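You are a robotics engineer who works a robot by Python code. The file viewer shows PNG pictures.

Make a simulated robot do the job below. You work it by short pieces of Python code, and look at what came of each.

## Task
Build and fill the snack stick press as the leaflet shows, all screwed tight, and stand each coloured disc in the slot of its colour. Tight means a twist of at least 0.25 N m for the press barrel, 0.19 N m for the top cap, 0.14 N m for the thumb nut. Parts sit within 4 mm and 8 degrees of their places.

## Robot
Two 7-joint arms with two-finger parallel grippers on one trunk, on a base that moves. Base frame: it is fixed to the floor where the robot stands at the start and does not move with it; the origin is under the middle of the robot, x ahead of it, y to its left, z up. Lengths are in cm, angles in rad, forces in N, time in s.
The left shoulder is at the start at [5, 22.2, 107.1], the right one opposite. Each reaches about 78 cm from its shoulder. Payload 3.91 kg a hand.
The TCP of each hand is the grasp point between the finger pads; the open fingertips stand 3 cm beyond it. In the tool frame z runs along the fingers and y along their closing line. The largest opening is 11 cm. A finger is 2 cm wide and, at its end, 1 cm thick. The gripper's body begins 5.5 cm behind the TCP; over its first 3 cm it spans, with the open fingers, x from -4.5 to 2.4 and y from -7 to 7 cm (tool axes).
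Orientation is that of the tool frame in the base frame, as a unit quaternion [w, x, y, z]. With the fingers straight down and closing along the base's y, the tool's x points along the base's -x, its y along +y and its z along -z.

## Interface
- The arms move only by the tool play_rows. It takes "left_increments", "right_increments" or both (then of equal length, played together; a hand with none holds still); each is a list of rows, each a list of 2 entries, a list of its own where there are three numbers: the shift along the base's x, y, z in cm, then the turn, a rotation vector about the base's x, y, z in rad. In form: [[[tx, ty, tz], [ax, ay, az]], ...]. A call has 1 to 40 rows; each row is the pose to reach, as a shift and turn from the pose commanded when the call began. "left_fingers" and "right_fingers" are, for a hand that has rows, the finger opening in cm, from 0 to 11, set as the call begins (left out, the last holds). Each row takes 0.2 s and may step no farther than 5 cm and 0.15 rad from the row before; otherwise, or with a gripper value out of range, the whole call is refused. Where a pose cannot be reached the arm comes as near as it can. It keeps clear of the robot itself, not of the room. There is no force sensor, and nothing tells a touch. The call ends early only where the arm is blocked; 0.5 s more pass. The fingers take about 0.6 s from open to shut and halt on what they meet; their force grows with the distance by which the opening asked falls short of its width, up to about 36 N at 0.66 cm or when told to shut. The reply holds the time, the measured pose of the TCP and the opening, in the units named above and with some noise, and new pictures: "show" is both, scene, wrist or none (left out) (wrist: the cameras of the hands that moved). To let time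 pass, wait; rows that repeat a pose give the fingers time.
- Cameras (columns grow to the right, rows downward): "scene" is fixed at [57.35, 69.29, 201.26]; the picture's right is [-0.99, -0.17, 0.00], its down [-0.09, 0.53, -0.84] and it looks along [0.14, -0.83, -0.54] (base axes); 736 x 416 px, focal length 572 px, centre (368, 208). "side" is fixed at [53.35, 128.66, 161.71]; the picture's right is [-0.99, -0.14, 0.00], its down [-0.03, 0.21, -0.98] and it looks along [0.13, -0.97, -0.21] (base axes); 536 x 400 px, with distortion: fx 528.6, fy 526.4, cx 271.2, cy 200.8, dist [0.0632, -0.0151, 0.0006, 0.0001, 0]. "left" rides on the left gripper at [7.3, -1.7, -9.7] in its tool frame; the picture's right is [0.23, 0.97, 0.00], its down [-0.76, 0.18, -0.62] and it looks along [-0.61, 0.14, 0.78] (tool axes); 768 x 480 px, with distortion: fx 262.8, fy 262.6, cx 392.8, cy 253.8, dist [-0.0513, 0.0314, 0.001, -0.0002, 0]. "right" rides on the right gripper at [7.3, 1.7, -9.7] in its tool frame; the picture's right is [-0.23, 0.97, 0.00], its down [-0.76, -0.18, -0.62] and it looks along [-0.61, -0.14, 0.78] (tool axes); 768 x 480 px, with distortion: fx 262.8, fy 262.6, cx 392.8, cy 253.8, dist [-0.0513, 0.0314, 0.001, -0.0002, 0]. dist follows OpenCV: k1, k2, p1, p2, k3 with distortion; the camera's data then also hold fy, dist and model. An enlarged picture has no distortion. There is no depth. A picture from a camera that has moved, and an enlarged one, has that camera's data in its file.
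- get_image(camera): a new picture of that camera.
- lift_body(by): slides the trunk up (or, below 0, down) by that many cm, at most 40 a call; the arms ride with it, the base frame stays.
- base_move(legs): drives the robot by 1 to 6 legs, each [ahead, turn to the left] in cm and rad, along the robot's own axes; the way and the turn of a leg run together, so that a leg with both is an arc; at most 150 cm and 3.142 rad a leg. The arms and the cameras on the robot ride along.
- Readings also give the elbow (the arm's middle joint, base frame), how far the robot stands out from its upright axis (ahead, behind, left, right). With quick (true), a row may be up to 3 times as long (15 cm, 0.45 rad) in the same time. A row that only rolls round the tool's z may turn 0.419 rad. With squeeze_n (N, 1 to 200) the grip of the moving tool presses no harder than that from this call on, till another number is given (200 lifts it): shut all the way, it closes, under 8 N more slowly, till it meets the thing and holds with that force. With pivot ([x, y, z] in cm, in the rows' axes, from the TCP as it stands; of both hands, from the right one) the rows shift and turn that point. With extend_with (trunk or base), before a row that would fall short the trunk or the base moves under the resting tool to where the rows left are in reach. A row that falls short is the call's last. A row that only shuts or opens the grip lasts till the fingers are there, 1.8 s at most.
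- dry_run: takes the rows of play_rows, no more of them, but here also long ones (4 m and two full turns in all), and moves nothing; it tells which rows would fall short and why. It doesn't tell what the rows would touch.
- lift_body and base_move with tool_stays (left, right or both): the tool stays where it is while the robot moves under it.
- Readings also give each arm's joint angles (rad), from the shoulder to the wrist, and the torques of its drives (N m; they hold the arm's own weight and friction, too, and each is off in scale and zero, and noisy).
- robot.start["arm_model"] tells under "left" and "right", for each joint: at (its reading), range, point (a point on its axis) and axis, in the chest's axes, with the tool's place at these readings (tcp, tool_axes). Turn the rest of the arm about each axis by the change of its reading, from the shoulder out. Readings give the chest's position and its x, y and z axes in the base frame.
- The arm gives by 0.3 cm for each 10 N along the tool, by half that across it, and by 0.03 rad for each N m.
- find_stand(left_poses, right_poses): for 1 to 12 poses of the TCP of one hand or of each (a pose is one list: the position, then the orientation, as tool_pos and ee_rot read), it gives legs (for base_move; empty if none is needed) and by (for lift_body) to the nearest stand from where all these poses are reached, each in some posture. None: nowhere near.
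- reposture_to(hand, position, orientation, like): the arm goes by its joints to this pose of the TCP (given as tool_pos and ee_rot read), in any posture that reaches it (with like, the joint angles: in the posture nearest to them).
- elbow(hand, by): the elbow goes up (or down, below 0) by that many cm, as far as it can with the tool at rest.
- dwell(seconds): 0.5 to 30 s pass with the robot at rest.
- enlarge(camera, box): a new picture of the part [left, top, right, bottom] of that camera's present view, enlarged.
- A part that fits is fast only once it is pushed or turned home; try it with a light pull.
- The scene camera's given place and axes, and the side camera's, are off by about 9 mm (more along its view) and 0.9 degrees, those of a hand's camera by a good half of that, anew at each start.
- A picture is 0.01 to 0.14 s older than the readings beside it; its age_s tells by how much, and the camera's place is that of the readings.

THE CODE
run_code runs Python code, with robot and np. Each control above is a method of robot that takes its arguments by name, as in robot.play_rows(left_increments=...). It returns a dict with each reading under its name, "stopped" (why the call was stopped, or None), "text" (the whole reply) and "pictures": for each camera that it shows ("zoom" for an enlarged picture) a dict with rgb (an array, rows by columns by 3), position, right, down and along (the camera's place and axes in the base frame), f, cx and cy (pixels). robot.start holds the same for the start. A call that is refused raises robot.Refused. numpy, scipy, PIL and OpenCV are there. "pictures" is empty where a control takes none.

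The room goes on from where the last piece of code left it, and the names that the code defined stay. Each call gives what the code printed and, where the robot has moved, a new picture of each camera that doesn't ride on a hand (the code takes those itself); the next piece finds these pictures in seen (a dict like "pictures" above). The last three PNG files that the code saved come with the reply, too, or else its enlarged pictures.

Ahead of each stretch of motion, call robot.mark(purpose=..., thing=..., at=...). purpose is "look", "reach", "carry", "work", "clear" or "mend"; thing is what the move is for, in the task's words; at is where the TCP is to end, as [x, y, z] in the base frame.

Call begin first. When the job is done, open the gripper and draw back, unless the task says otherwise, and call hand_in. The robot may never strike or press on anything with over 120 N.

Request:
begin()

```text
The code runs in /workdir/runs/start0.
time_s: 0.0
left_tool_pos: [27.81, -3.33, 124.46]
left_ee_rot: [0.0, 0.0, 1.0, 0.0]
left_gripper_width: 11.01
left_joint angles: [2.423, 0.052, -1.332, 1.244, -0.77, 2.011, -1.651]
left_joint torques: [7.88, 3.69, 3.54, -2.75, -0.02, 0.04, 0.08]
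left_elbow: [24.25, 21.88, 129.86]
right_tool_pos: [24.79, -31.83, 114.95]
right_ee_rot: [-0.001, 0.0, 1.0, 0.0]
right_gripper_width: 11.01
right_joint angles: [0.223, 2.101, 0.504, 2.011, -0.73, 1.911, -2.466]
right_joint torques: [2.72, 6.73, 3.91, -3.61, 0.05, -0.03, 0.03]
right_elbow: [3.05, -47.43, 122.98]
trunk travel left (down, up): [-31.3, 16.9]
robot x, y, heading: [0.04, -0.16, -0.004]
stands out: [32.2, 29.3, 29.3, 54.8]
chest position: [-0.02, 0.01, 107.08]
chest axes: [[1.0, 0.0, 0.0], [0.0, 1.0, 0.0], [0.0, 0.0, 1.0]]
at 0 s; pictures: scene, side
```

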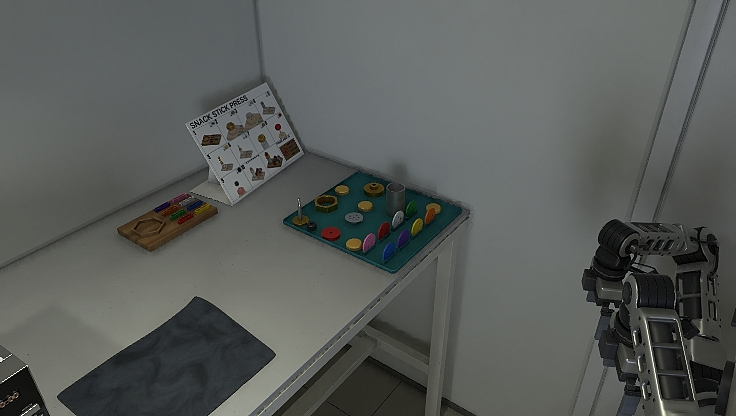

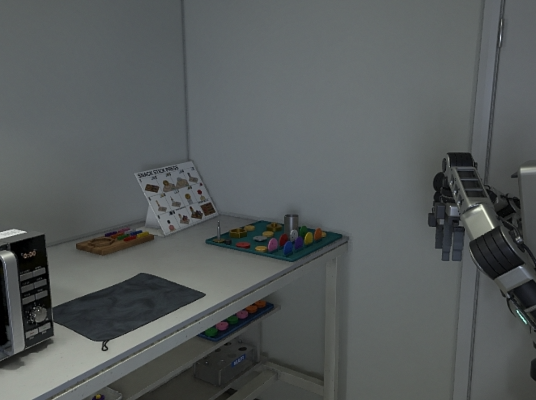

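```python
from PIL import Image
import json
def save(p,name):
    Image.fromarray(np.asarray(p['rgb']).astype(np.uint8)).save(name)
print(robot.start.keys())
print(robot.start['arm_model'])
for k,v in robot.start['pictures'].items(): print(k,{a:b for a,b in v.items() if a!='rgb'})
r=robot.enlarge(camera='scene',box=[180,78,310,208]); save(r['pictures']['zoom'],'a.png'); print(r['text'])
r=robot.enlarge(camera='scene',box=[275,160,475,280]); save(r['pictures']['zoom'],'b.png')
r=robot.enlarge(camera='scene',box=[110,180,230,260]); save(r['pictures']['zoom'],'c.png')
print({a:b for a,b in r['pictures']['zoom'].items() if a!='rgb'},r['pictures']['zoom']['rgb'].shape)
```

```text
dict_keys(['stopped', 'text', 'time_s', 'left_tool_pos', 'left_ee_rot', 'left_gripper_width', 'left_joint angles', 'left_joint torques', 'left_elbow', 'right_tool_pos', 'right_ee_rot', 'right_gripper_width', 'right_joint angles', 'right_joint torques', 'right_elbow', 'trunk travel left (down, up)', 'robot x, y, heading', 'stands out', 'chest position', 'chest axes', 'pictures', 'arm_model'])
{'left': {'at': [2.42322, 0.05306, -1.33134, 1.24442, -0.76986, 2.00992, -1.65178], 'range': [[-1.15192, 2.96706], [-0.40143, 2.56563], [-2.56563, 2.56563], [0.03491, 2.51327], [-2.86234, 2.86234], [-2.00713, 2.00713], [-3.00197, 3.00197]], 'point': [[5.0, 15.78, 0.0], [5.0, 22.22, 0.0], [10.87, 22.7, 6.71], [24.27, 21.86, 22.76], [26.29, 14.27, 27.98], [27.73, -3.39, 36.32], [27.73, -3.4, 30.82]], 'axis': [[0.0, -1.0, 0.0], [-0.7528, 0.0, 0.6582], [-0.6573, -0.053, -0.7518], [0.7396, -0.2368, -0.63], [-0.0737, 0.9019, -0.4255], [0.9967, 0.0814, -0.0001], [0.0001, 0.0004, 1.0]], 'slides': [False, False, False, False, False, False, False], 'tcp': [27.73, -3.4, 17.32], 'tool_axes': [[-1.0, -0.0004, 0.0001], [-0.0004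, 1.0, -0.0004], [-0.0001, -0.0004, -1.0]]}, 'right': {'at': [0.22393, 2.10138, 0.50405, 2.01114, -0.73042, 1.91026, -2.46685], 'range': [[-1.15192, 2.96706], [-0.40143, 2.56563], [-2.56563, 2.56563], [0.03491, 2.51327], [-2.86234, 2.86234], [-2.00713, 2.00713], [-3.00197, 3.00197]], 'point': [[5.0, -15.78, 0.0], [5.0, -22.22, 0.0], [4.0, -29.92, 4.41], [3.18, -47.4, 15.89], [10.41, -43.33, 20.36], [24.83, -31.8, 26.88], [24.83, -31.8, 21.38]], 'axis': [[0.0, -1.0, 0.0], [-0.975, 0.0, -0.2221], [-0.1124, -0.8625, 0.4934], [-0.6387, 0.4431, 0.6291], [0.7365, 0.5888, 0.333], [-0.6244, 0.7811, 0.0], [0.0, 0.0, -1.0]], 'slides': [False, False, False, False, False, False, False], 'tcp': [24.83, -31.8, 7.88], 'tool_axes': [[-1.0, 0.0004, 0.0], [0.0004, 1.0, 0.0], [0.0, 0.0, -1.0]]}}
scene {'position': array([ 57.35,  69.29, 201.26]), 'right': array([-0.9851, -0.1718,  0.    ]), 'down': array([-0.0924,  0.5299, -0.843 ]), 'along': array([ 0.1448, -0.8305, -0.5379]), 'f': 571.5, 'cx': 368.0, 'cy': 208.0, 'age_s': 0.041}
right {'position': array([ 17.49, -30.15, 124.67]), 'right': array([2.259e-01, 9.741e-01, 5.000e-04]), 'down': array([ 0.7612, -0.1769,  0.6238]), 'along': array([ 0.6077, -0.1406, -0.7816]), 'f': 262.8, 'cx': 392.8, 'cy': 253.8, 'fy': 262.6, 'dist': array([-0.0513,  0.0314,  0.001 , -0.0002,  0.    ]), 'model': 'radial', 'age_s': 0.027}
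left {'position': array([ 20.44,  -5.16, 134.26]), 'right': array([-2.277e-01,  9.737e-01,  1.000e-04]), 'down': array([0.7619, 0.1781, 0.6228]), 'along': array([ 0.6064,  0.1419, -0.7824]), 'f': 262.8, 'cx': 392.8, 'cy': 253.8, 'fy': 262.6, 'dist': array([-0.0513,  0.0314,  0.001 , -0.0002,  0.    ]), 'model': 'radial', 'age_s': 0.028}
side {'position': array([ 53.35, 128.66, 161.71]), 'right': array([-0.9906, -0.1365,  0.    ]), 'down': array([-0.0292,  0.2122, -0.9768]), 'along': array([ 0.1333, -0.9676, -0.2142]), 'f': 528.6, 'cx': 271.2, 'cy': 200.8, 'fy': 526.4, 'dist': array([ 0.0632, -0.0151,  0.0006,  0.0001,  0.    ]), 'model': 'radial', 'age_s': 0.031}
3.20 times; it has an f, cx and cy of its own
{'position': array([ 57.35,  69.29, 201.26]), 'right': array([-0.9851, -0.1718,  0.    ]), 'down': array([-0.0924,  0.5299, -0.843 ]), 'along': array([ 0.1448, -0.8305, -0.5379]), 'f': 2971.7, 'cx': 1397.6, 'cy': 145.6, 'age_s': 0.041} (416, 736, 3)
at 0 s; pictures: a.png, b.png, c.png
```

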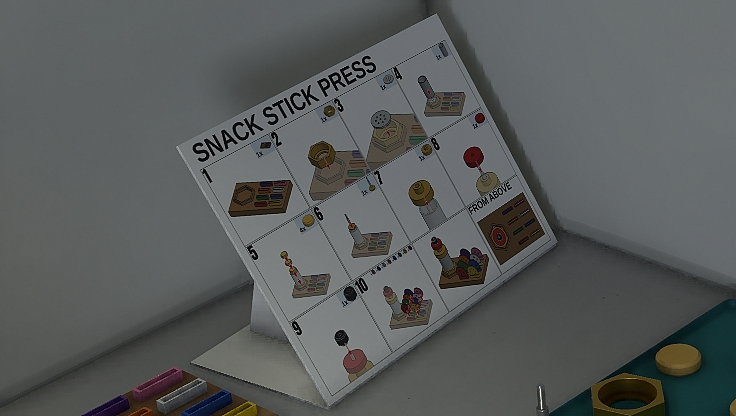

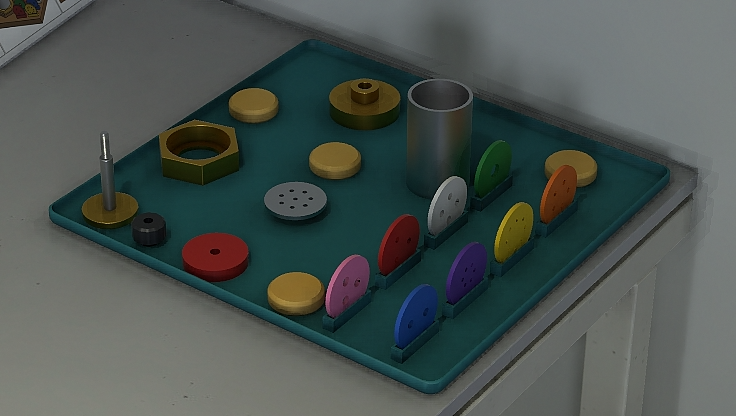

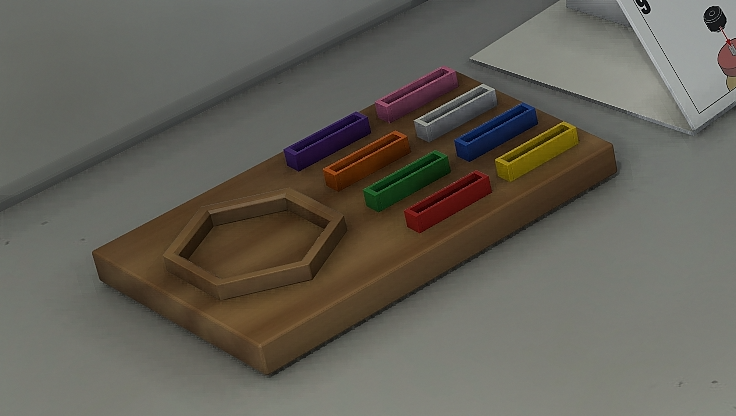

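```python
def zoom(cam,box,name=None):
    r=robot.enlarge(camera=cam,box=[int(round(b)) for b in box]); p=r['pictures']['zoom']
    if name: save(p,name)
    return p
# leaflet homography rectification from scene
import cv2
pz=zoom('scene',[180,78,310,208])
def unz(p,uv,base):
    return ((np.array(uv)-[p['cx'],p['cy']])/p['f']*base['f']+[base['cx'],base['cy']])
S=robot.start['pictures']['scene']
cor=np.array([unz(pz,u,S) for u in [(177,147),(438,13),(557,243),(331,404)]])
print(cor)
W,H=1600,1200
Hm=cv2.getPerspectiveTransform(np.float32([[0,0],[W,0],[W,H],[0,H]]),np.float32(cor))
out=np.zeros((H,W,3),np.float32); wt=np.zeros((H,W),np.float32)
for cx in (205,245,285):
  for cy in (100,125,150,175,195):
    p=zoom('scene',[cx-40,cy-22,cx+40,cy+22])
    A=np.array([[p['f']/S['f'],0,p['cx']-S['cx']*p['f']/S['f']],[0,p['f']/S['f'],p['cy']-S['cy']*p['f']/S['f']],[0,0,1]])
    im=cv2.warpPerspective(p['rgb'].astype(np.float32),A@Hm,(W,H),flags=cv2.INTER_CUBIC|cv2.WARP_INVERSE_MAP)
    m=np.zeros(p['rgb'].shape[:2],np.float32); m[8:-8,8:-8]=1
    w=cv2.warpPerspective(m,A@Hm,(W,H),flags=cv2.INTER_NEAREST|cv2.WARP_INVERSE_MAP)
    out+=im*w[...,None]; wt+=w
out=np.clip(out/np.maximum(wt,1e-3)[...,None]*1.8,0,255).astype(np.uint8)
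Image.fromarray(out).save('a.png')
print(p['f'])
```

```text
[[185.30250998 123.93290316]
 [266.86947012  82.05561328]
 [304.05900366 153.93454366]
 [233.43014163 204.24979494]]
5257.6
at 0 s; pictures: a.png
```

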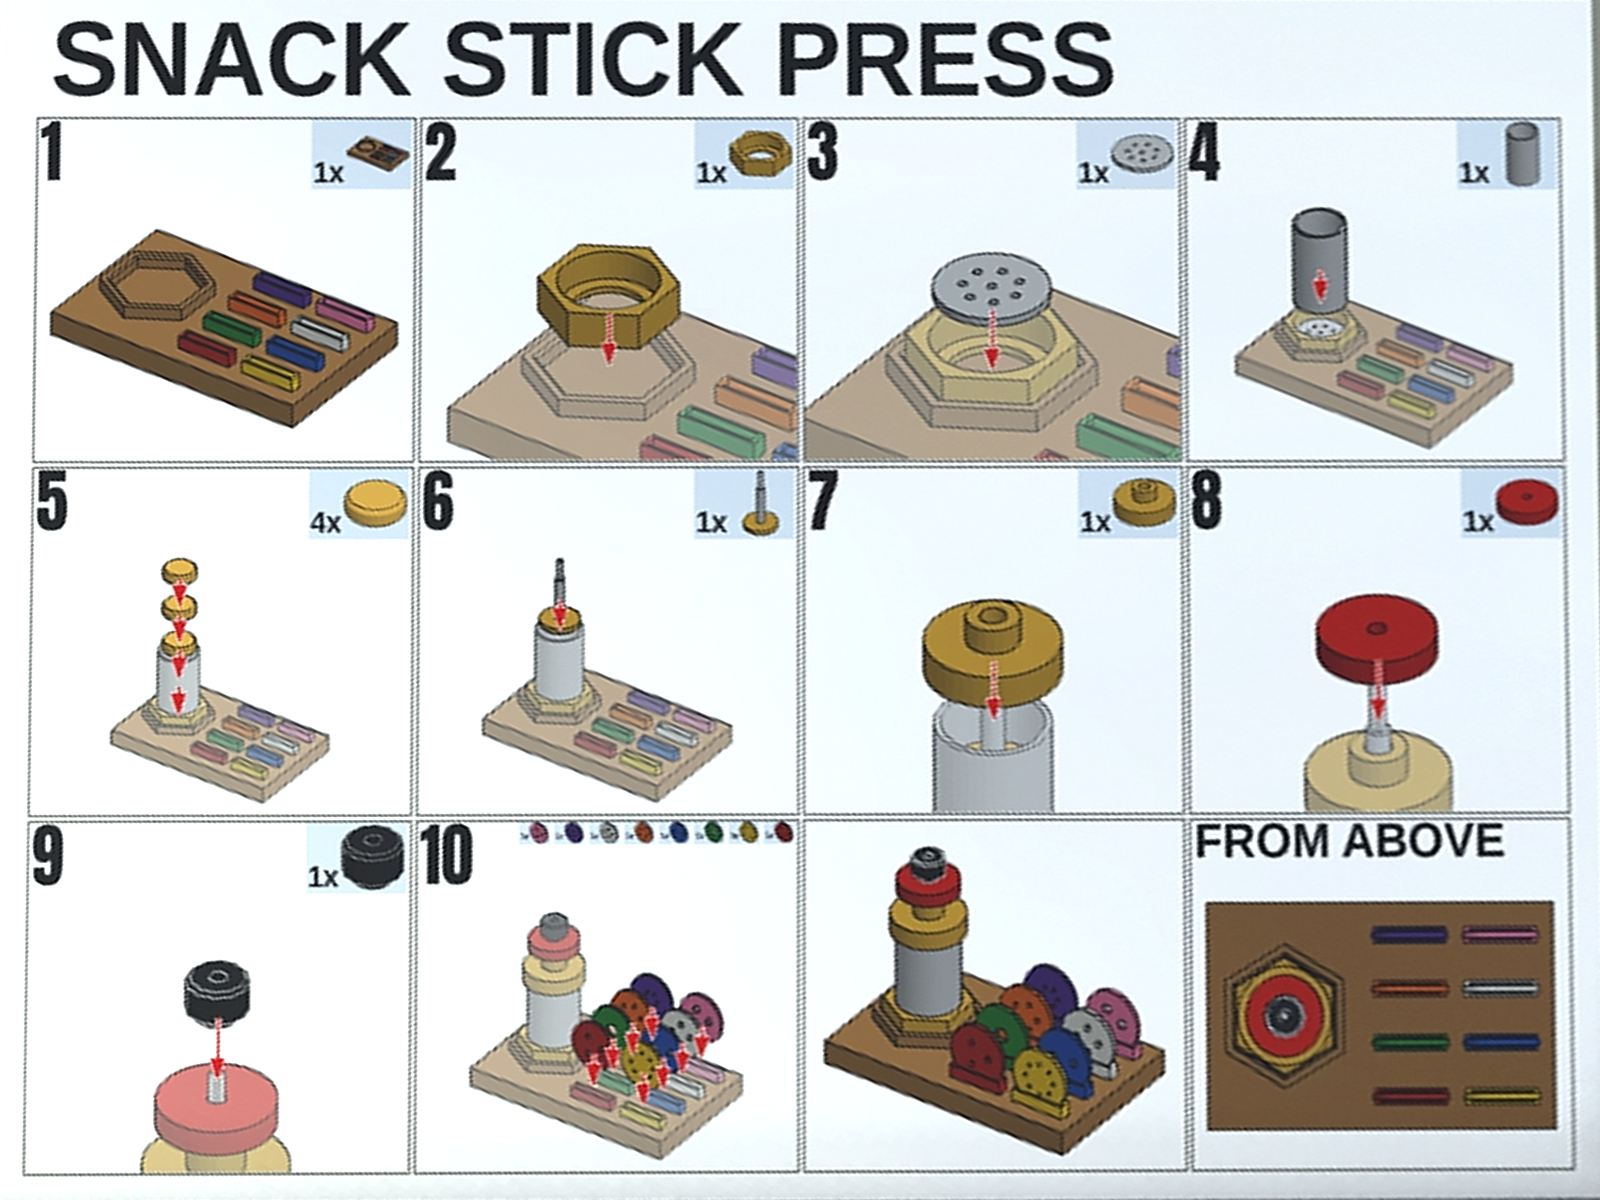

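```python
from scipy.spatial.transform import Rotation as Rot
from scipy.optimize import least_squares
def ray(p,uv):
    uv=np.array(uv,float)
    if 'dist' in p and p.get('dist') is not None:
        K=np.array([[p['f'],0,p['cx']],[0,p.get('fy',p['f']),p['cy']],[0,0,1]])
        n=cv2.undistortPointsIter(uv.reshape(1,1,2),K,np.array(p['dist']),None,None,(3,50,1e-9)).ravel()
    else: n=np.array([(uv[0]-p['cx'])/p['f'],(uv[1]-p['cy'])/p.get('fy',p['f'])])
    d=np.array(p['along'])+n[0]*np.array(p['right'])+n[1]*np.array(p['down'])
    return np.array(p['position'],float),d/np.linalg.norm(d)
def proj(p,X):
    X=np.atleast_2d(X)-np.array(p['position'])
    x=X@np.array(p['right']);y=X@np.array(p['down']);z=X@np.array(p['along'])
    x=x/z;y=y/z
    if 'dist' in p and p.get('dist') is not None:
        k1,k2,p1,p2,k3=p['dist'];r2=x*x+y*y;g=1+k1*r2+k2*r2*r2+k3*r2**3
        x,y=x*g+2*p1*x*y+p2*(r2+2*x*x),y*g+p1*(r2+2*y*y)+2*p2*x*y
    return np.stack([p['f']*x+p['cx'],p.get('fy',p['f'])*y+p['cy']],1)
def onz(p,uv,z):
    o,d=ray(p,uv); return o+d*(z-o[2])/d[2]
def tri(*pu):
    A=np.zeros((3,3));b=np.zeros(3);R=[]
    for p,uv in pu:
        o,d=ray(p,uv);M=np.eye(3)-np.outer(d,d);A+=M;b+=M@o;R.append((o,M))
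    X=np.linalg.solve(A,b); return X,[round(float(np.linalg.norm(M@(X-o))),2) for o,M in R]
np.set_printoptions(precision=3,suppress=True,linewidth=160)
sT=zoom('scene',[275,160,475,280]); sB=zoom('scene',[110,180,230,260])
dT=zoom('side',[200,200,350,270],'a.png'); dB=zoom('side',[70,215,160,265],'b.png')
zoom('side',[0,200,360,400],'c.png');
```

```text
at 0 s; pictures: a.png, b.png, c.png
```

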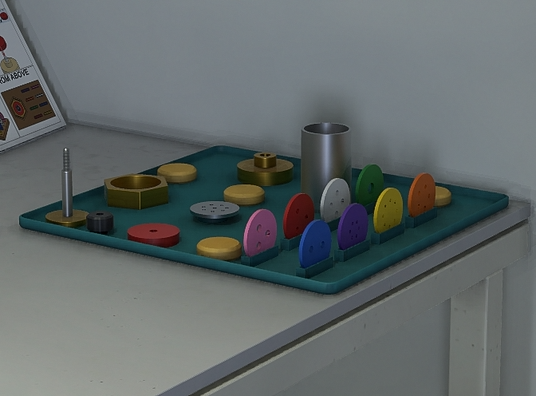

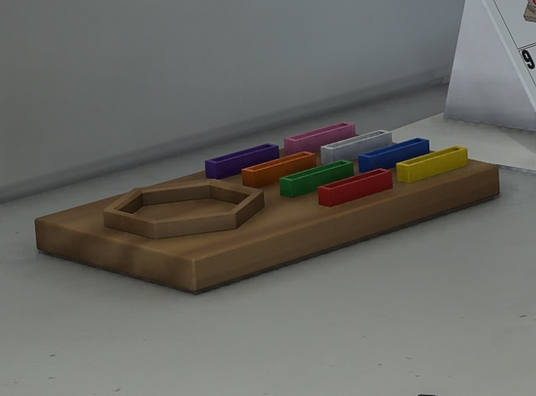

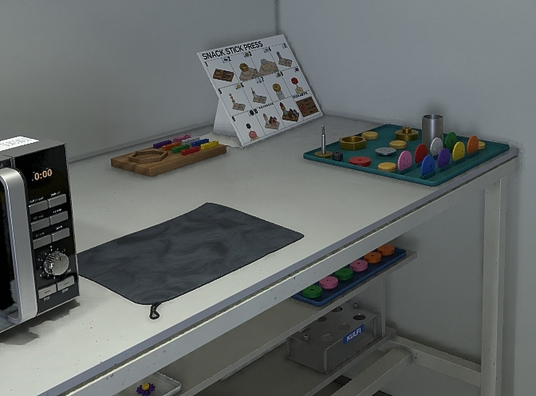

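```python
pairs={'plunger tip':((105,133),(66,149)),'barrel top':((440,94),(326,128)),'cap top':((365,85),(265,155)),'red':((215,251),(154,230)),'thumb':((148,220),(99,214)),'die':((295,198),(215,208)),
'p1':((296,287),(219,244)),'p2':((335,155),(244,190)),'p3':((254,100),(177,169)),'hex':((199,141),(136,182)),'tabcorner':((697,168),(531,203)),'trayN':((433,389),(329,288))}
for k,(a,b) in pairs.items(): print(k,*tri((sT,a),(dT,b)))
pairs={'c1':((93,251),(35,219)),'c2':((265,345),(194,260)),'c3':((613,143),(499,166)),'c2b':((268,374),(195,292))}
for k,(a,b) in pairs.items(): print(k,*tri((sB,a),(dB,b)))
```

```text
plunger tip [104.676 -78.917 106.405] [0.64, 0.64]
barrel top [ 75.417 -90.134 107.059] [0.56, 0.56]
cap top [  84.402 -102.002  100.314] [0.62, 0.62]
red [ 93.204 -72.721  98.935] [0.65, 0.65]
thumb [100.061 -75.274  99.795] [0.62, 0.62]
die [ 87.802 -82.593  98.843] [0.66, 0.66]
p1 [ 85.074 -68.708  98.855] [0.58, 0.58]
p2 [ 85.479 -90.7    98.837] [0.62, 0.62]
p3 [ 95.417 -99.811  98.684] [0.66, 0.66]
hex [ 98.652 -89.553  99.7  ] [0.66, 0.66]
tabcorner [ 50.751 -98.686  96.189] [0.56, 0.56]
trayN [ 71.634 -57.808  98.015] [0.41, 0.41]
c1 [158.668 -61.839  99.979] [0.83, 0.83]
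c2 [144.243 -55.049  99.831] [0.67, 0.67]
c3 [133.026 -79.178  99.618] [0.82, 0.82]
c2b [144.408 -55.025  97.729] [0.76, 0.76]
at 0 s; pictures: none, as the robot has not moved
```

```python
def plan(p,z,x0,x1,y0,y1,s,name=None,gain=1.5,grid=10):
    # image: up=+x, left=+y
    xs=np.arange(x1,x0,-1/s); ys=np.arange(y1,y0,-1/s)
    X,Y=np.meshgrid(xs,ys,indexing='ij')
    uv=proj(p,np.stack([X.ravel(),Y.ravel(),np.full(X.size,z)],1)).reshape(*X.shape,2).astype(np.float32)
    im=cv2.remap(p['rgb'],uv[...,0],uv[...,1],cv2.INTER_CUBIC)
    im=np.clip(im*gain,0,255).astype(np.uint8).copy()
    if grid:
        for x in np.arange(np.ceil(x0/grid)*grid,x1,grid):
            r=int((x1-x)*s); cv2.line(im,(0,r),(im.shape[1],r),(255,255,0),1); cv2.putText(im,str(int(x)),(2,r-2),0,0.4,(255,0,0),1)
        for y in np.arange(np.ceil(y0/grid)*grid,y1,grid):
            c=int((y1-y)*s); cv2.line(im,(c,0),(c,im.shape[0]),(255,255,0),1); cv2.putText(im,str(int(y)),(c+2,12),0,0.4,(255,0,0),1)
    if name: Image.fromarray(im).save(name)
    return im
plan(S,97,20,190,-150,30,5.5,'a.png')
for u in [(470,212),(250,415),(308,151),(0,268)]: print(onz(S,u,97))
for u in [(445,408),(475,415),(372,357),(430,386)]: print('floor',onz(S,u,0))
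save(robot.start['pictures']['left'],'b.png');save(robot.start['pictures']['right'],'c.png')
```

```text
[ 51.279 -95.105  97.   ]
[96.264 -5.278 97.   ]
[ 116.493 -129.506   97.   ]
[185.415 -41.268  97.   ]
floor [ 52.454 -92.171   0.   ]
floor [ 39.902 -90.797   0.   ]
floor [  87.582 -114.934    0.   ]
floor [  59.651 -102.712    0.   ]
at 0 s; pictures: a.png, b.png, c.png
```

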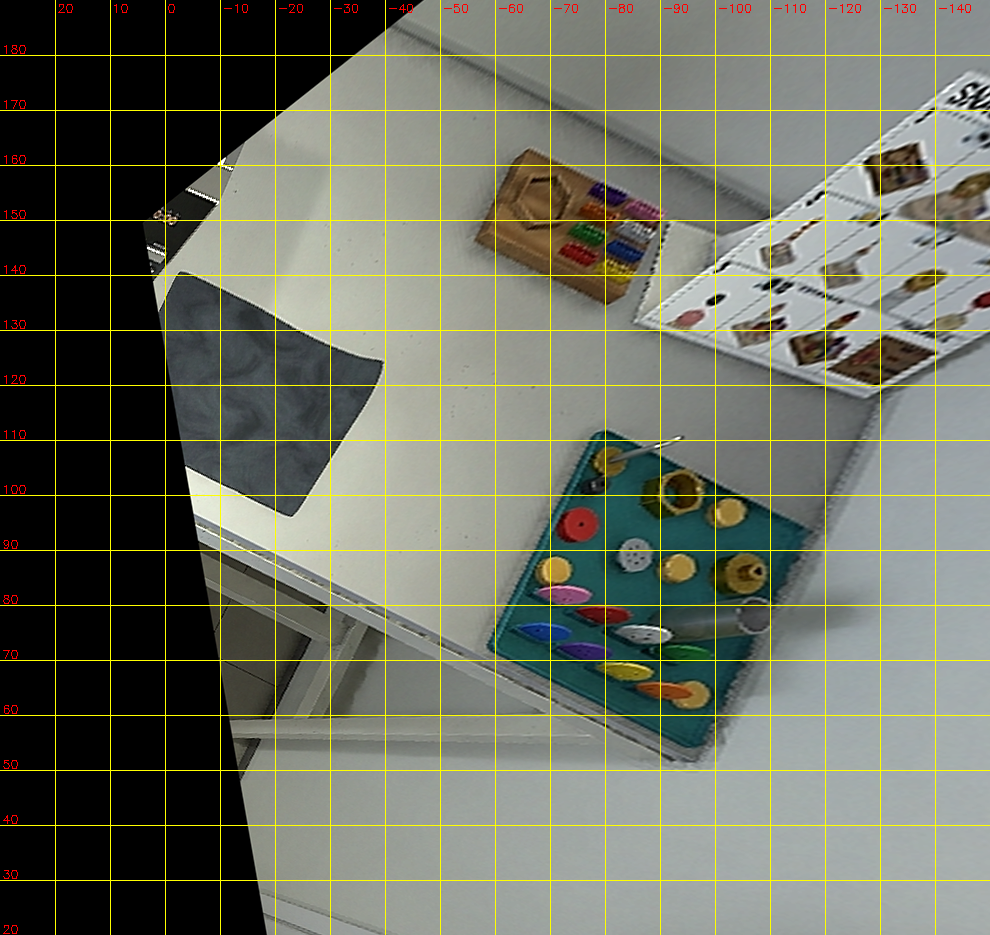

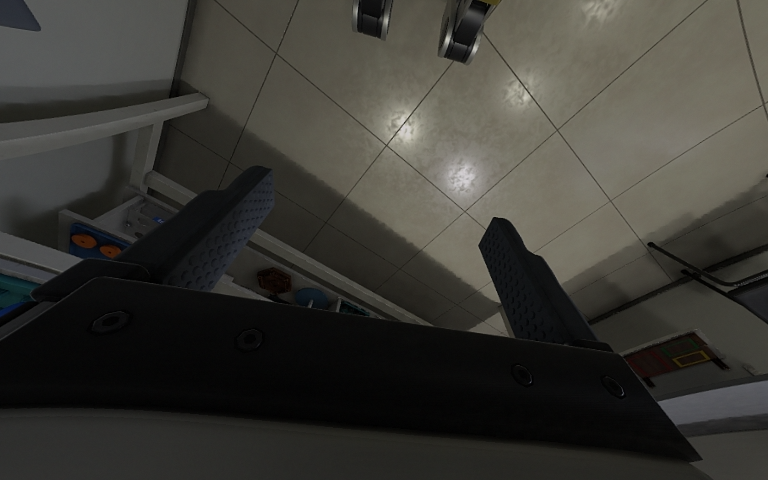

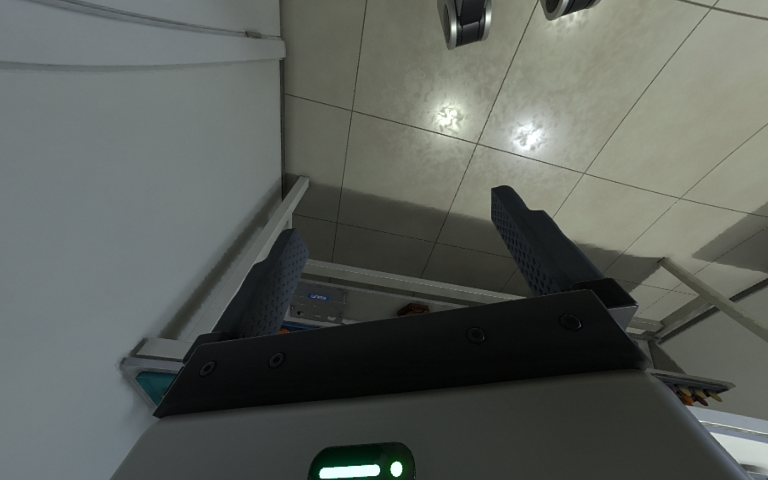

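```python
TH=-0.4645
C0=np.array([50.75,-98.0,0]); NA=np.array([np.cos(TH),np.sin(TH),0]); NB=np.array([-np.sin(TH),np.cos(TH),0])
def T(a,b,z): return C0+a*NA+b*NB+np.array([0,0,z])
def Ti(X): X=np.array(X,float)-C0; return np.array([X@NA,X@NB,X[2]])
R0=Rot.from_quat([0,1,0,0])
def RD(yaw,tilt=0):  # fingers down, yaw about z (0: closing along base y, camera toward -x); tilt>0 points fingers forward
    return Rot.from_rotvec([0,0,yaw])*Rot.from_rotvec([0,-tilt,0])*R0
def q(R): x=R.as_quat(); return [float(x[3]),float(x[0]),float(x[1]),float(x[2])]
def Rq(qq): return Rot.from_quat([qq[1],qq[2],qq[3],qq[0]])
def pose(X,R): return [float(v) for v in X]+q(R)
sock=onz(sB,(255,240),100.8); print(sock,Ti(sock))
for k,u in {'c1':(93,251),'c2':(265,345),'c3':(613,143)}.items(): print(k,Ti(onz(sB,u,99.7)))
for hand in ('left','right'):
  for nm,ps in [('sock',[pose(sock+[0,0,3],RD(TH))]),('sock+high',[pose(sock+[0,0,3],RD(TH)),pose(sock+[0,0,20],RD(TH))]),('tilt',[pose(sock+[0,0,3],RD(TH,0.8))]),('barrel',[pose(T(18.5,18,105),RD(TH))]),('cap',[pose(T(32,11.5,101),RD(TH))])]:
    try:
        r=robot.find_stand(**{hand+'_poses':ps}); print(hand,nm,r['text'])
    except robot.Refused as e: print(hand,nm,e)
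zoom('side',[380,100,536,400],'a.png');zoom('scene',[520,200,736,416],'b.png');zoom('scene',[250,220,520,416],'c.png');
```

```text
[149.973 -63.715 100.8  ] [ 73.351  75.102 100.8  ]
c1 [81.745 80.772 99.7  ]
c2 [65.304 80.444 99.7  ]
c3 [65.952 54.027 99.7  ]
left sock legs: None
by: None
left sock+high legs: None
by: None
left tilt legs: [[0.0, -0.419], [73.87, 0.0], [0.0, -1.152]]
by: 0.0
left barrel legs: [[0.0, -0.862], [69.15, 0.0], [0.0, -0.185]]
by: 10.0
left cap legs: [[0.0, -0.862], [69.15, 0.0], [0.0, -0.709]]
by: 10.0
right sock legs: None
by: None
right sock+high legs: None
by: None
right tilt legs: [[0.0, -0.508], [77.22, 0.0], [0.0, 1.555]]
by: 0.0
right barrel legs: [[0.0, -0.785], [53.03, 0.0], [0.0, 0.785]]
by: 10.0
right cap legs: [[0.0, -0.862], [69.15, 0.0], [0.0, 0.862]]
by: 0.0
at 0 s; pictures: scene, side, a.png, b.png, c.png
```

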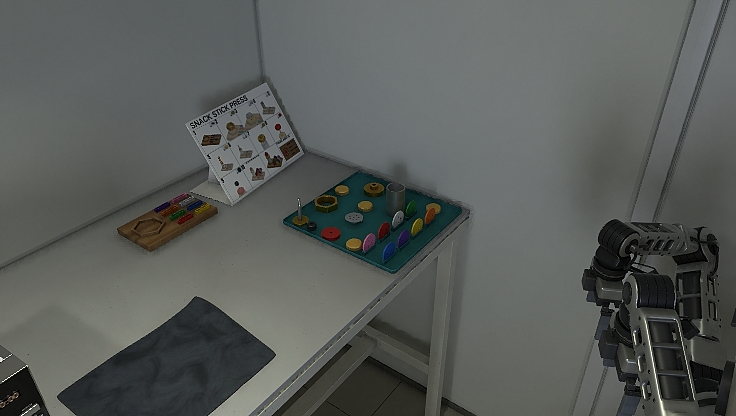

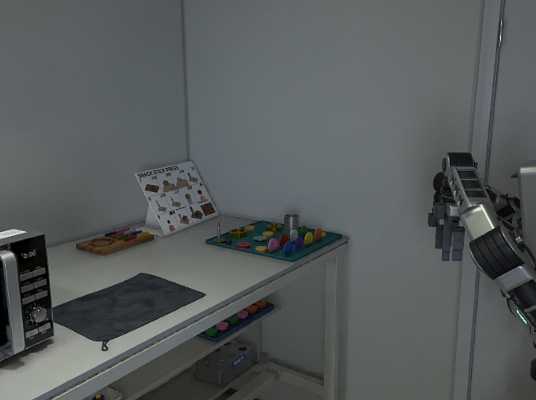

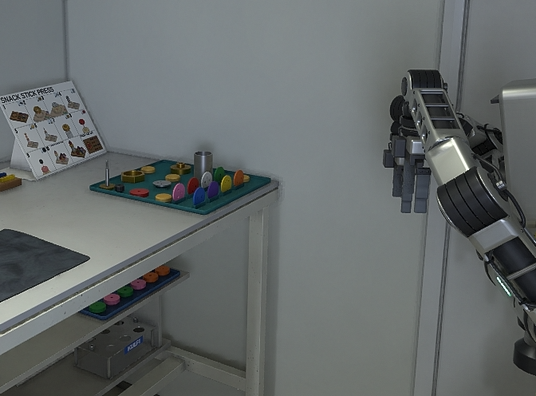

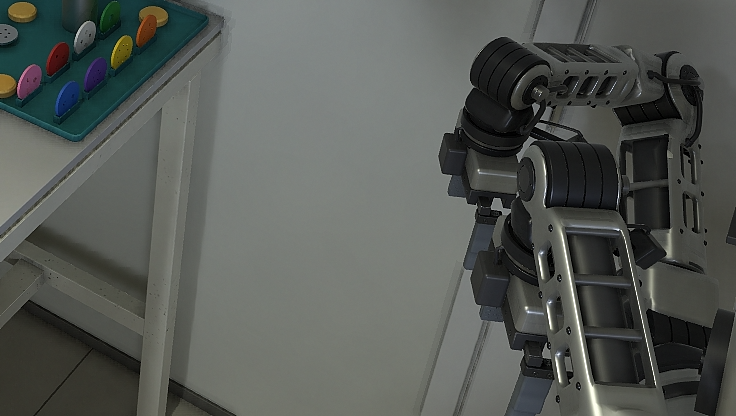

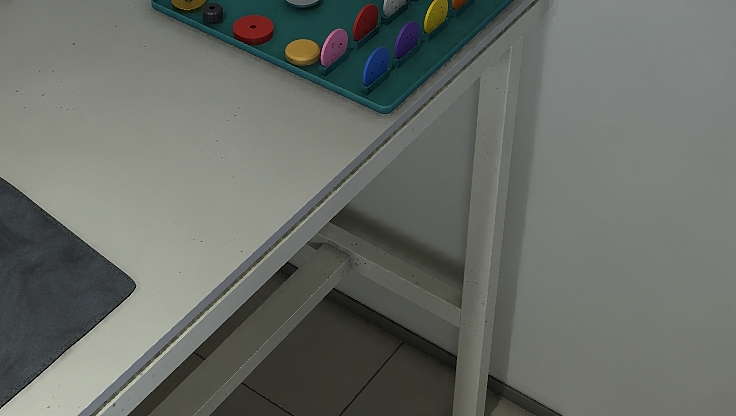

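```python
def st():
    r=robot.get_image(camera='side'); return r
def stand_of(r,x0=(0,0,0)):
    if r['legs'] is None: return None
    x,y,h=x0
    for d,t in r['legs']:
        if abs(t)<1e-6: x+=d*np.cos(h); y+=d*np.sin(h)
        else: x+=d/t*(np.sin(h+t)-np.sin(h)); y+=-d/t*(np.cos(h+t)-np.cos(h)); h+=t
    return Ti([x,y,0])[:2],round(np.degrees(h-TH),1),r['by']
for a in (30,35,40,43,46,49,52):
  for bc in (55,65):
    r=robot.find_stand(left_poses=[pose(T(a,bc+22,103),RD(TH))],right_poses=[pose(T(a,bc-22,103),RD(TH))]); print(a,bc,stand_of(r))
r=robot.dry_run(right_increments=[[[10,0,0],[0,0,0]],[[20,0,0],[0,0,0.5]]]); print(r)
```

```text
30 55 (array([-15.479,  51.491]), np.float64(11.6), 0.0)
30 65 (array([-12.15 ,  78.399]), np.float64(11.7), 0.0)
35 55 (array([-12.127,  61.524]), np.float64(-3.4), 0.0)
35 65 (array([-12.127,  61.524]), np.float64(-3.4), 0.0)
40 55 (array([-12.127,  61.524]), np.float64(-3.4), 0.0)
40 65 (array([-12.127,  61.524]), np.float64(-3.4), 0.0)
43 55 (array([-12.127,  61.524]), np.float64(-3.4), 0.0)
43 65 (array([-12.127,  61.524]), np.float64(-3.4), 0.0)
46 55 None
46 65 None
49 55 None
49 65 None
52 55 None
52 65 None
{'stopped': None, 'text': 'right hand would fall short: row 2 (row 2: joint 6, 7 at its end (1 is at the shoulder); short by 1.5 cm and 0.07 rad; another posture of the arm reaches the last pose; with extend_with the robot looks for a place from which the rows are in reach)', 'right hand would fall short': 'row 2 (row 2: joint 6, 7 at its end (1 is at the shoulder); short by 1.5 cm and 0.07 rad; another posture of the arm reaches the last pose; with extend_with the robot looks for a place from which the rows are in reach)', 'pictures': {}}
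at 0 s; pictures: scene, side
```

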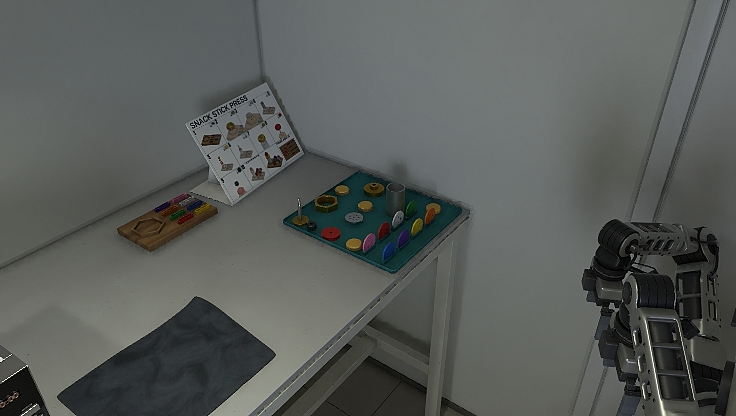

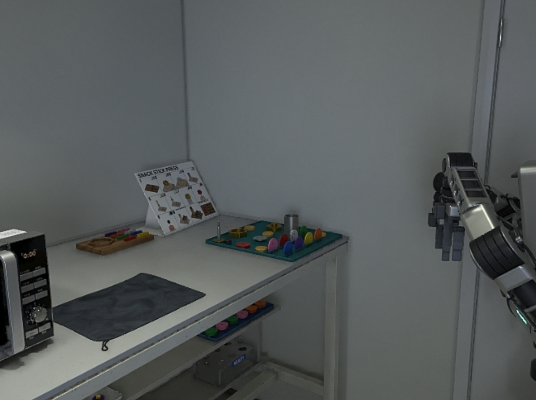

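```python
AM=robot.start['arm_model']
def rotm(ax,t):
    x,y,z=ax;K=np.array([[0,-z,y],[z,0,-x],[-y,x,0]]);return np.eye(3)+np.sin(t)*K+(1-np.cos(t))*K@K
ARM={h:dict(at=np.array(AM[h]['at']),rng=np.array(AM[h]['range']),pt=np.array(AM[h]['point']),ax=np.array(AM[h]['axis'])/np.linalg.norm(AM[h]['axis'],axis=1)[:,None],tcp=np.array(AM[h]['tcp']),R=Rot.from_matrix(np.array(AM[h]['tool_axes']).T).as_matrix()) for h in AM}
def fk(h,qq):
    m=ARM[h];R=np.eye(3);t=np.zeros(3);P=[];A=[]
    for i in range(7):
        P.append(R@m['pt'][i]+t);A.append(R@m['ax'][i])
        Ri=rotm(m['ax'][i],qq[i]-m['at'][i]); t=t+R@(m['pt'][i]-Ri@m['pt'][i]); R=R@Ri
    return R@m['tcp']+t,R@m['R'],np.array(P),np.array(A)
def ik(h,X,R,q0,it=60,marg=0.03,null=None):
    m=ARM[h];qq=np.array(q0,float);lo=m['rng'][:,0]+marg;hi=m['rng'][:,1]-marg
    for k in range(it):
        p,Rm,P,A=fk(h,qq); e=np.r_[(X-p)/30,Rot.from_matrix(R@Rm.T).as_rotvec()]
        if np.linalg.norm(e)<2e-4: break
        J=np.vstack([np.cross(A,p-P).T/30,A.T]); free=np.ones(7,bool)
        for _ in range(4):
            Jf=J*free; dq=Jf.T@np.linalg.solve(Jf@Jf.T+1e-3*np.eye(6),e)
            bad=((qq<=lo+1e-9)&(dq<0))|((qq>=hi-1e-9)&(dq>0))
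            if not bad.any(): break
            free&=~bad
        s=np.abs(dq).max(); dq*=min(1,0.3/max(s,1e-9)); qq=np.clip(qq+dq,lo,hi)
    return qq,np.linalg.norm(e),P
def chest(a,b,hd,z):
    return T(a,b,z),Rot.from_rotvec([0,0,TH+np.radians(hd)]).as_matrix()
rs=np.random.RandomState(0)
def iks(h,ch,X,R,n=25):
    c,Rc=ch; Xl=Rc.T@(X-c); Rl=Rc.T@R.as_matrix(); out=[]; m=ARM[h]
    for k in range(n):
        qq,e,P=ik(h,Xl,Rl,rs.uniform(m['rng'][:,0],m['rng'][:,1]))
        if e<1e-3:
            out.append((float(np.min(np.minimum(qq-m['rng'][:,0],m['rng'][:,1]-qq)[:6])),qq,Ti(Rc@P[3]+c)))
    out.sort(key=lambda x:-x[0]); return out
for h in ('left','right'):
    p,Rm,P,A=fk(h,ARM[h]['at']); print(h,np.linalg.norm(P[3]-P[1]),np.linalg.norm(P[5]-P[3]),np.linalg.norm(p-P[5]))
for z in (112,122):
  ch=chest(-15,55,12,z); print('z',z)
  for nm,X in dict(p3=T(40.8,18.4,101),plunger=T(39.7,41.2,107),cap=T(32,11.5,101),p4=T(9,9,101),blue=T(6,37,104),sock=T(20,71,104),top=T(20,71,122)).items():
    o=iks('right',ch,X,RD(TH),30)
    print(nm,len(o)); 
    for s in o[:2]: print('   ',round(s[0],2),s[1],s[2])
```

```text
left 29.82415296366353 28.868801499196326 19.000002631578763
right 29.83013409289338 28.85935896723972 19.0
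z 112
p3 21
    0.41 [2.114 0.011 2.112 1.265 0.862 1.298 2.331] [ 20.358  37.708 126.497]
    0.4 [ 2.15   1.101 -2.17   1.265 -1.311  1.579 -2.844] [ 12.713  11.81  119.239]
plunger 15
    0.25 [ 2.306  0.592 -2.316  1.374 -0.934  1.456 -2.418] [ 17.105  23.369 128.115]
    0.24 [ 2.31   0.589 -2.323  1.374  2.212 -1.453  0.722] [ 17.067  23.425 128.205]
cap 23
    0.48 [-0.141  2.085 -0.13   1.552  2.102 -1.327  0.127] [  3.827   9.657 125.982]
    0.4 [ 1.996 -0.003  1.763  1.552  1.136  1.404  1.88 ] [ 21.583  38.128 123.93 ]
p4 12
    0.31 [2.662 0.123 1.73  2.196 0.625 0.847 1.511] [  9.18   31.684 137.841]
    0.21 [ 1.368  2.359 -1.199  2.196  1.821 -1.669  0.086] [-19.668   8.484 116.695]
blue 0
sock 13
    0.34 [ 2.204 -0.058 -1.919  1.476  2.261 -1.318  1.537] [ 17.503  42.874 128.962]
    0.34 [ 1.824 -0.007 -1.489  1.476  1.817 -1.672  1.715] [ 22.186  42.419 119.619]
top 9
    0.2 [ 2.366 -0.123 -1.688  1.003 -0.783  1.812 -1.755] [ 13.56   44.102 132.759]
    0.1 [ 2.249 -0.121 -1.486  1.003 -0.975  1.904 -1.675] [ 15.563  44.478 130.523]
z 122
p3 15
    0.36 [ 1.8   -0.043  1.975  1.303  1.231  1.266  2.19 ] [ 23.202  39.825 128.011]
    0.35 [ 1.773 -0.054  1.934  1.303  1.273  1.294  2.18 ] [ 23.281  40.143 127.293]
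plunger 13
    0.44 [ 1.756  0.78  -1.718  1.483  1.703 -1.566  0.903] [ 20.304  19.83  125.868]
    0.23 [ 1.473  0.766 -1.291  1.483 -1.661  1.775 -2.235] [ 20.738  20.193 120.341]
cap 19
    0.61 [-0.458  1.683  0.292  1.587  1.67  -1.401  0.259] [  4.025   6.159 124.667]
    0.5 [ 1.426  1.532 -1.486  1.587 -1.577  1.511 -2.878] [  3.734   5.939 121.721]
p4 22
    0.28 [ 1.617  0.177  1.664  2.236 -1.544 -1.462 -2.203] [ 24.299  33.265 123.167]
    0.28 [2.09  0.256 1.811 2.236 1.359 0.982 0.985] [ 20.728  30.235 135.635]
blue 0
sock 12
    0.41 [ 1.62   0.004 -1.59   1.547  1.62  -1.553  1.752] [ 23.208  42.322 123.417]
    0.39 [ 1.777 -0.012 -1.757  1.547 -1.357  1.391 -1.412] [ 22.572  42.646 127.728]
top 12
    0.37 [ 2.19  -0.035 -1.687  1.33   2.202 -1.598  1.546] [ 17.658  42.303 139.03 ]
    0.32 [ 2.381 -0.082 -1.935  1.33  -0.679  1.451 -1.736] [ 14.019  42.829 142.894]
at 0 s; pictures: none, as the robot has not moved
```

```python
Z0={}
Z0['t1']=zoom('scene',[280,175,365,245],'a.png')
Z0['t2']=zoom('scene',[340,170,445,230],'b.png')
Z0['t3']=zoom('scene',[340,200,450,270],'c.png')
Z0['b']=zoom('scene',[115,188,221,252])
Z0['all']=zoom('scene',[0,70,480,416]); Z0['alls']=zoom('side',[0,140,360,400])
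print([(k,v['f']) for k,v in Z0.items()])
for u in [(164,256),(207,209),(286,188),(345,218),(313,266),(219,286)]: print(Ti(onz(sB,u,100.8)))
for k,(u,v) in dict(purple=((287,152),(367,115)),orange=((326,171),(407,134)),green=((367,191),(447,154)),red=((408,212),(488,174)),pink=((379,104),(454,69)),white=((418,123),(493,87)),blue=((458,141),(534,106)),yellow=((499,161),(575,125))).items():
    print(k,Ti(onz(sB,u,101)),Ti(onz(sB,v,101)))
```

```text
[('t1', 3396.2), ('t2', 3962.2), ('t3', 3396.2), ('b', 3714.6), ('all', 687.1), ('alls', 796.7)]
[ 76.256  79.345 100.8  ]
[ 78.553  74.799 100.8  ]
[ 76.662  70.51  100.8  ]
[ 70.99  70.42 100.8 ]
[ 68.269  74.726 100.8  ]
[ 70.967  79.268 100.8  ]
purple [ 79.793  68.114 101.   ] [ 79.401  62.386 101.   ]
orange [ 76.005  68.021 101.   ] [ 75.491  62.312 101.   ]
green [ 72.1    67.927 101.   ] [ 71.566  62.313 101.   ]
red [ 68.186  67.905 101.   ] [ 67.673  62.278 101.   ]
pink [ 79.888  61.089 101.   ] [ 79.545  55.425 101.   ]
white [ 76.002  61.065 101.   ] [ 75.688  55.378 101.   ]
blue [ 72.238  60.928 101.   ] [ 71.706  55.336 101.   ]
yellow [ 68.312  60.907 101.   ] [ 67.805  55.295 101.   ]
at 0 s; pictures: a.png, b.png, c.png
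```

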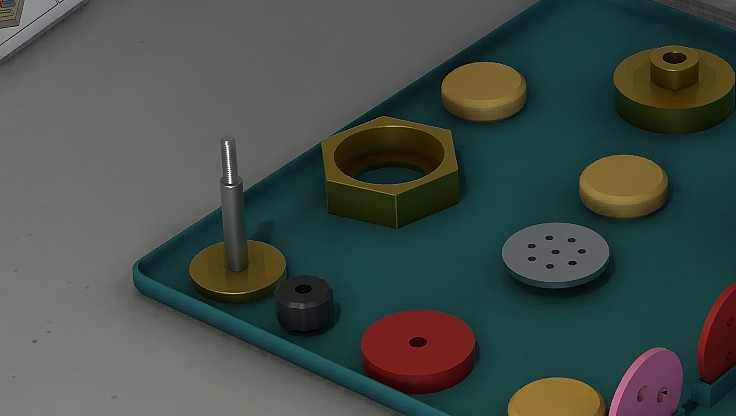

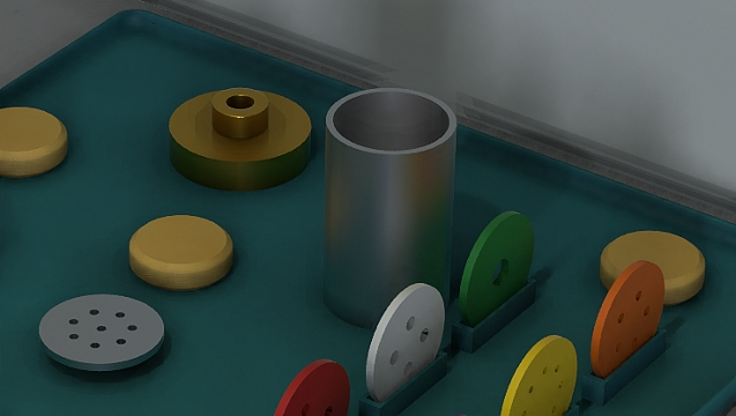

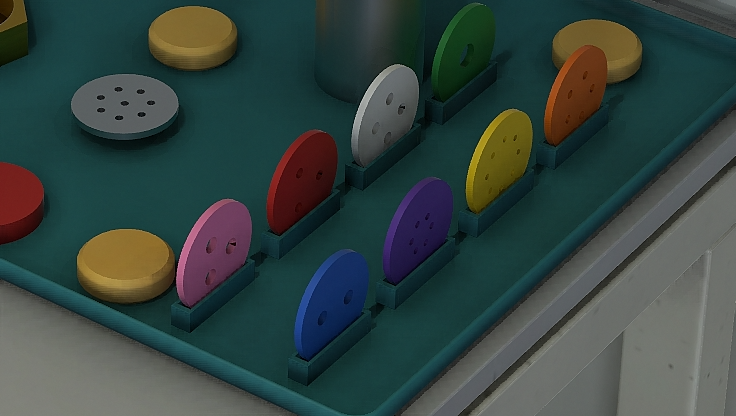

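```python
r=robot.get_image(camera='right'); print(r['text'], r.keys())
PP=[robot.get_image(camera='right')['pictures']['right'] for i in range(6)]
print(np.array([np.r_[p['position'],p['along']] for p in PP]))
ch=chest(-15,60,-60,122)
for yaw in (TH,TH+np.pi):
  R=Rot.from_rotvec(-0.7*NB)*RD(yaw)
  print(R.as_matrix()[:,2])
  o=iks('left',ch,T(71.8,74.9,102),R,40)
  for s in o[:8]: print('   ',round(s[0],2),s[1],s[2])
ch=chest(-15,60,8,122)
for nm,X in dict(hex=T(39,29,102),ready=T(20,45,122),p4=T(9,9,101),p1=T(17.6,41.6,101),sock=T(23,70.5,104),top=T(23,70.5,122)).items():
    o=[s for s in iks('right',ch,X,RD(TH+np.pi),60) if s[1][5]>0 and s[1][2]<0]
    print(nm,len(o)); 
    for s in o[:4]: print('   ',round(s[0],2),s[1],s[2])
```

```text
taken dict_keys(['stopped', 'text', 'taken', 'pictures'])
[[ 17.49  -30.15  124.67    0.608  -0.141  -0.782]
 [ 17.49  -30.15  124.67    0.608  -0.141  -0.782]
 [ 17.49  -30.15  124.67    0.608  -0.141  -0.782]
 [ 17.49  -30.15  124.67    0.608  -0.141  -0.782]
 [ 17.49  -30.15  124.67    0.608  -0.141  -0.782]
 [ 17.49  -30.15  124.67    0.608  -0.141  -0.782]]
[ 0.576 -0.289 -0.765]
    0.9 [ 1.171  1.662 -1.469  0.966 -1.699  0.703 -2.629] [ 32.265  82.204 122.472]
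    0.9 [-0.034  1.173  0.65   0.966  0.723 -1.107  0.244] [ 31.531  79.66  111.551]
    0.89 [ 0.725  1.674 -1.111  0.966  1.524 -0.658  0.519] [ 32.439  81.839 123.56 ]
    0.87 [ 0.44   1.695 -0.904  0.966 -1.544  0.618 -2.622] [ 32.586  81.462 124.467]
    0.84 [ 0.124  1.09   0.714  0.966  0.558 -1.172  0.147] [ 31.651  77.637 109.701]
    0.82 [ 0.175  1.063  0.74   0.966  0.501 -1.191  0.112] [ 31.718  76.845 109.175]
    0.79 [-0.023  1.774 -0.654  0.967 -1.313  0.508 -2.651] [ 33.047  80.004 126.765]
    0.77 [-0.114  1.8   -0.629  0.967 -1.232  0.476 -2.672] [ 33.195  79.46  127.387]
[ 0.576 -0.289 -0.765]
    0.9 [ 1.314  1.662 -1.586  0.966 -1.721  0.717  0.509] [ 32.218  82.288 122.149]
    0.84 [ 0.224  1.723 -0.769  0.966 -1.462  0.576  0.514] [ 32.752  80.98  125.375]
    0.82 [ 1.005  0.738  1.333  0.966 -0.505 -1.19   2.594] [ 34.198  62.164 111.301]
    0.8 [ 0.009  1.765 -0.666  0.966 -1.337  0.519  0.495] [ 33.     80.168 126.559]
    0.79 [ 1.541  1.664 -1.771  0.966 -1.758  0.738  0.503] [ 32.146  82.402 121.624]
    0.78 [-0.081  1.79  -0.637  0.966 -1.262  0.488  0.477] [ 33.139  79.669 127.159]
    0.74 [ 1.61   0.742  1.827  0.966 -1.217 -0.839  2.244] [ 35.714  59.7   122.299]
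    0.74 [ 0.535  0.885  0.97   0.966  0.07  -1.269  2.972] [ 32.561  70.224 107.471]
hex 9
    0.58 [ 1.782  1.024 -1.917  1.422 -1.437  1.425  0.509] [ 13.127  16.831 124.923]
    0.45 [ 1.908  0.992 -2.112  1.422 -1.348  1.349  0.495] [ 13.274  17.324 126.893]
    0.22 [ 1.134  0.972 -0.94   1.422 -1.855  1.786  0.482] [ 13.083  17.604 115.402]
    0.08 [ 0.965  0.87  -0.633  1.422 -2.039  1.924  0.425] [ 13.375  19.352 111.88 ]
ready 8
    0.05 [ 1.91   0.905 -1.258  2.06  -1.081  1.96   1.427] [ 14.486  19.246 129.202]
    0.03 [ 1.889  0.901 -1.233  2.06  -1.086  1.973  1.434] [ 14.686  19.352 128.882]
    0.03 [ 1.882  0.899 -1.224  2.06  -1.088  1.977  1.436] [ 14.754  19.39  128.775]
    0.03 [ 1.882  0.899 -1.224  2.06  -1.088  1.977  1.437] [ 14.756  19.39  128.768]
p4 8
    0.34 [ 1.694  2.225 -1.691  2.052 -1.648  1.585 -0.029] [-19.72   11.826 119.736]
    0.34 [ 1.092  2.226 -1.444  2.052 -1.428  1.211 -0.042] [-17.945  12.098 129.861]
    0.29 [ 0.716  2.274 -1.304  2.052 -1.256  0.971 -0.105] [-14.776  13.404 135.754]
    0.18 [ 2.066  2.27  -1.831  2.052 -1.793  1.827 -0.066] [-18.779  12.776 113.149]
p1 5
    0.11 [ 2.007  1.126 -2.139  2.405 -1.571  1.322  1.367] [  9.993  14.679 127.09 ]
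    0.03 [ 0.66   0.981 -0.64   2.406 -1.813  1.975  1.288] [  8.31   16.535 109.123]
    0.03 [ 0.658  0.979 -0.637  2.406 -1.814  1.977  1.288] [  8.302  16.562 109.067]
    0.03 [ 0.658  0.979 -0.637  2.406 -1.814  1.977  1.288] [  8.301  16.562 109.065]
sock 5
    0.42 [ 1.991  0.02  -2.006  1.598 -1.125  1.172  1.532] [ 20.155  43.721 133.38 ]
    0.4 [ 2.04  -0.004 -2.061  1.598 -1.06   1.122  1.503] [ 19.486  44.314 134.61 ]
    0.14 [ 1.312  0.061 -1.251  1.598 -1.833  1.871  1.595] [ 21.739  42.809 114.97 ]
    0.05 [ 1.226  0.028 -1.154  1.598 -1.934  1.962  1.564] [ 20.947  43.627 112.681]
top 10
    0.44 [ 2.273  0.043 -1.825  1.383 -0.843  1.529  1.371] [ 15.812  42.55  140.881]
    0.41 [ 2.378  0.008 -1.965  1.383 -0.702  1.449  1.289] [ 13.761  43.231 142.976]
    0.38 [ 2.158  0.064 -1.674  1.383 -0.984  1.624  1.444] [ 17.732  42.246 138.36 ]
    0.38 [ 2.45  -0.026 -2.063  1.383 -0.595  1.4    1.223] [ 12.174  43.949 144.275]
at 0 s; pictures: none, as the robot has not moved
```

```python
LOG=[]
def keep(r):
    global cur
    cur=r; LOG.append({k:v for k,v in r.items() if k not in('pictures',)})
    if r.get('stopped'): print('STOPPED',r['stopped'])
    return r
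cur=robot.start
def tp(h): return np.array(cur[h+'_tool_pos'],float)
def tr(h): return Rq(cur[h+'_ee_rot'])
def info(hs=('left','right')):
    x,y,hd=cur['robot x, y, heading']; print('t',cur['time_s'],'robot',Ti([x,y,0])[:2],round(np.degrees(hd-TH),1),'chest z',cur['chest position'][2],'out',cur['stands out'])
    for h in hs: print(h,Ti(tp(h)),'w',cur[h+'_gripper_width'],'q',np.array(cur[h+'_joint angles']),'elb',Ti(cur[h+'_elbow']),'tq',np.array(cur[h+'_joint torques']))
c=(np.array([0,0,107.08]),np.eye(3))
X=np.array([37,-24,104.]); R=RD(np.pi-0.14)
qq,e,P=ik('right',X-c[0],R.as_matrix(),[2.25,0.7,-2.0,1.9,-0.9,1.45,0.9]); print(qq,e,P[3])
qa=np.array(cur['right_joint angles'])
for s in np.linspace(0,1,9):
    p,Rm,P,A=fk('right',qa+(qq-qa)*s); print(p,P[3],Rm[:,2])
```

```text
[ 2.464  0.943 -2.105  1.967 -1.038  1.6    1.032] 3.000689932961841e-06 [ 17.622 -45.304  14.057]
[ 24.824 -31.806   7.86 ] [  3.197 -47.406  15.882] [-0.002  0.    -1.   ]
[ 25.058 -34.926   5.637] [  1.172 -49.664  11.046] [ 0.048  0.178 -0.983]
[ 26.329 -35.841   2.784] [  1.597 -51.194   6.227] [ 0.071  0.339 -0.938]
[ 28.524 -34.517   0.207] [  4.163 -51.933   2.505] [ 0.056  0.455 -0.889]
[ 31.01  -31.476  -1.561] [  8.118 -51.878   0.712] [ 0.008  0.506 -0.863]
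[ 33.131 -27.708  -2.56 ] [ 12.432 -51.082   1.256] [-0.046  0.48  -0.876]
[ 34.661 -24.457  -3.145] [ 16.019 -49.641   4.061] [-0.075  0.379 -0.922]
[ 35.851 -22.93   -3.461] [ 17.954 -47.674   8.607] [-0.059  0.211 -0.976]
[ 37.   -24.    -3.08] [ 17.622 -45.304  14.057] [-0. -0. -1.]
at 0 s; pictures: none, as the robot has not moved
```

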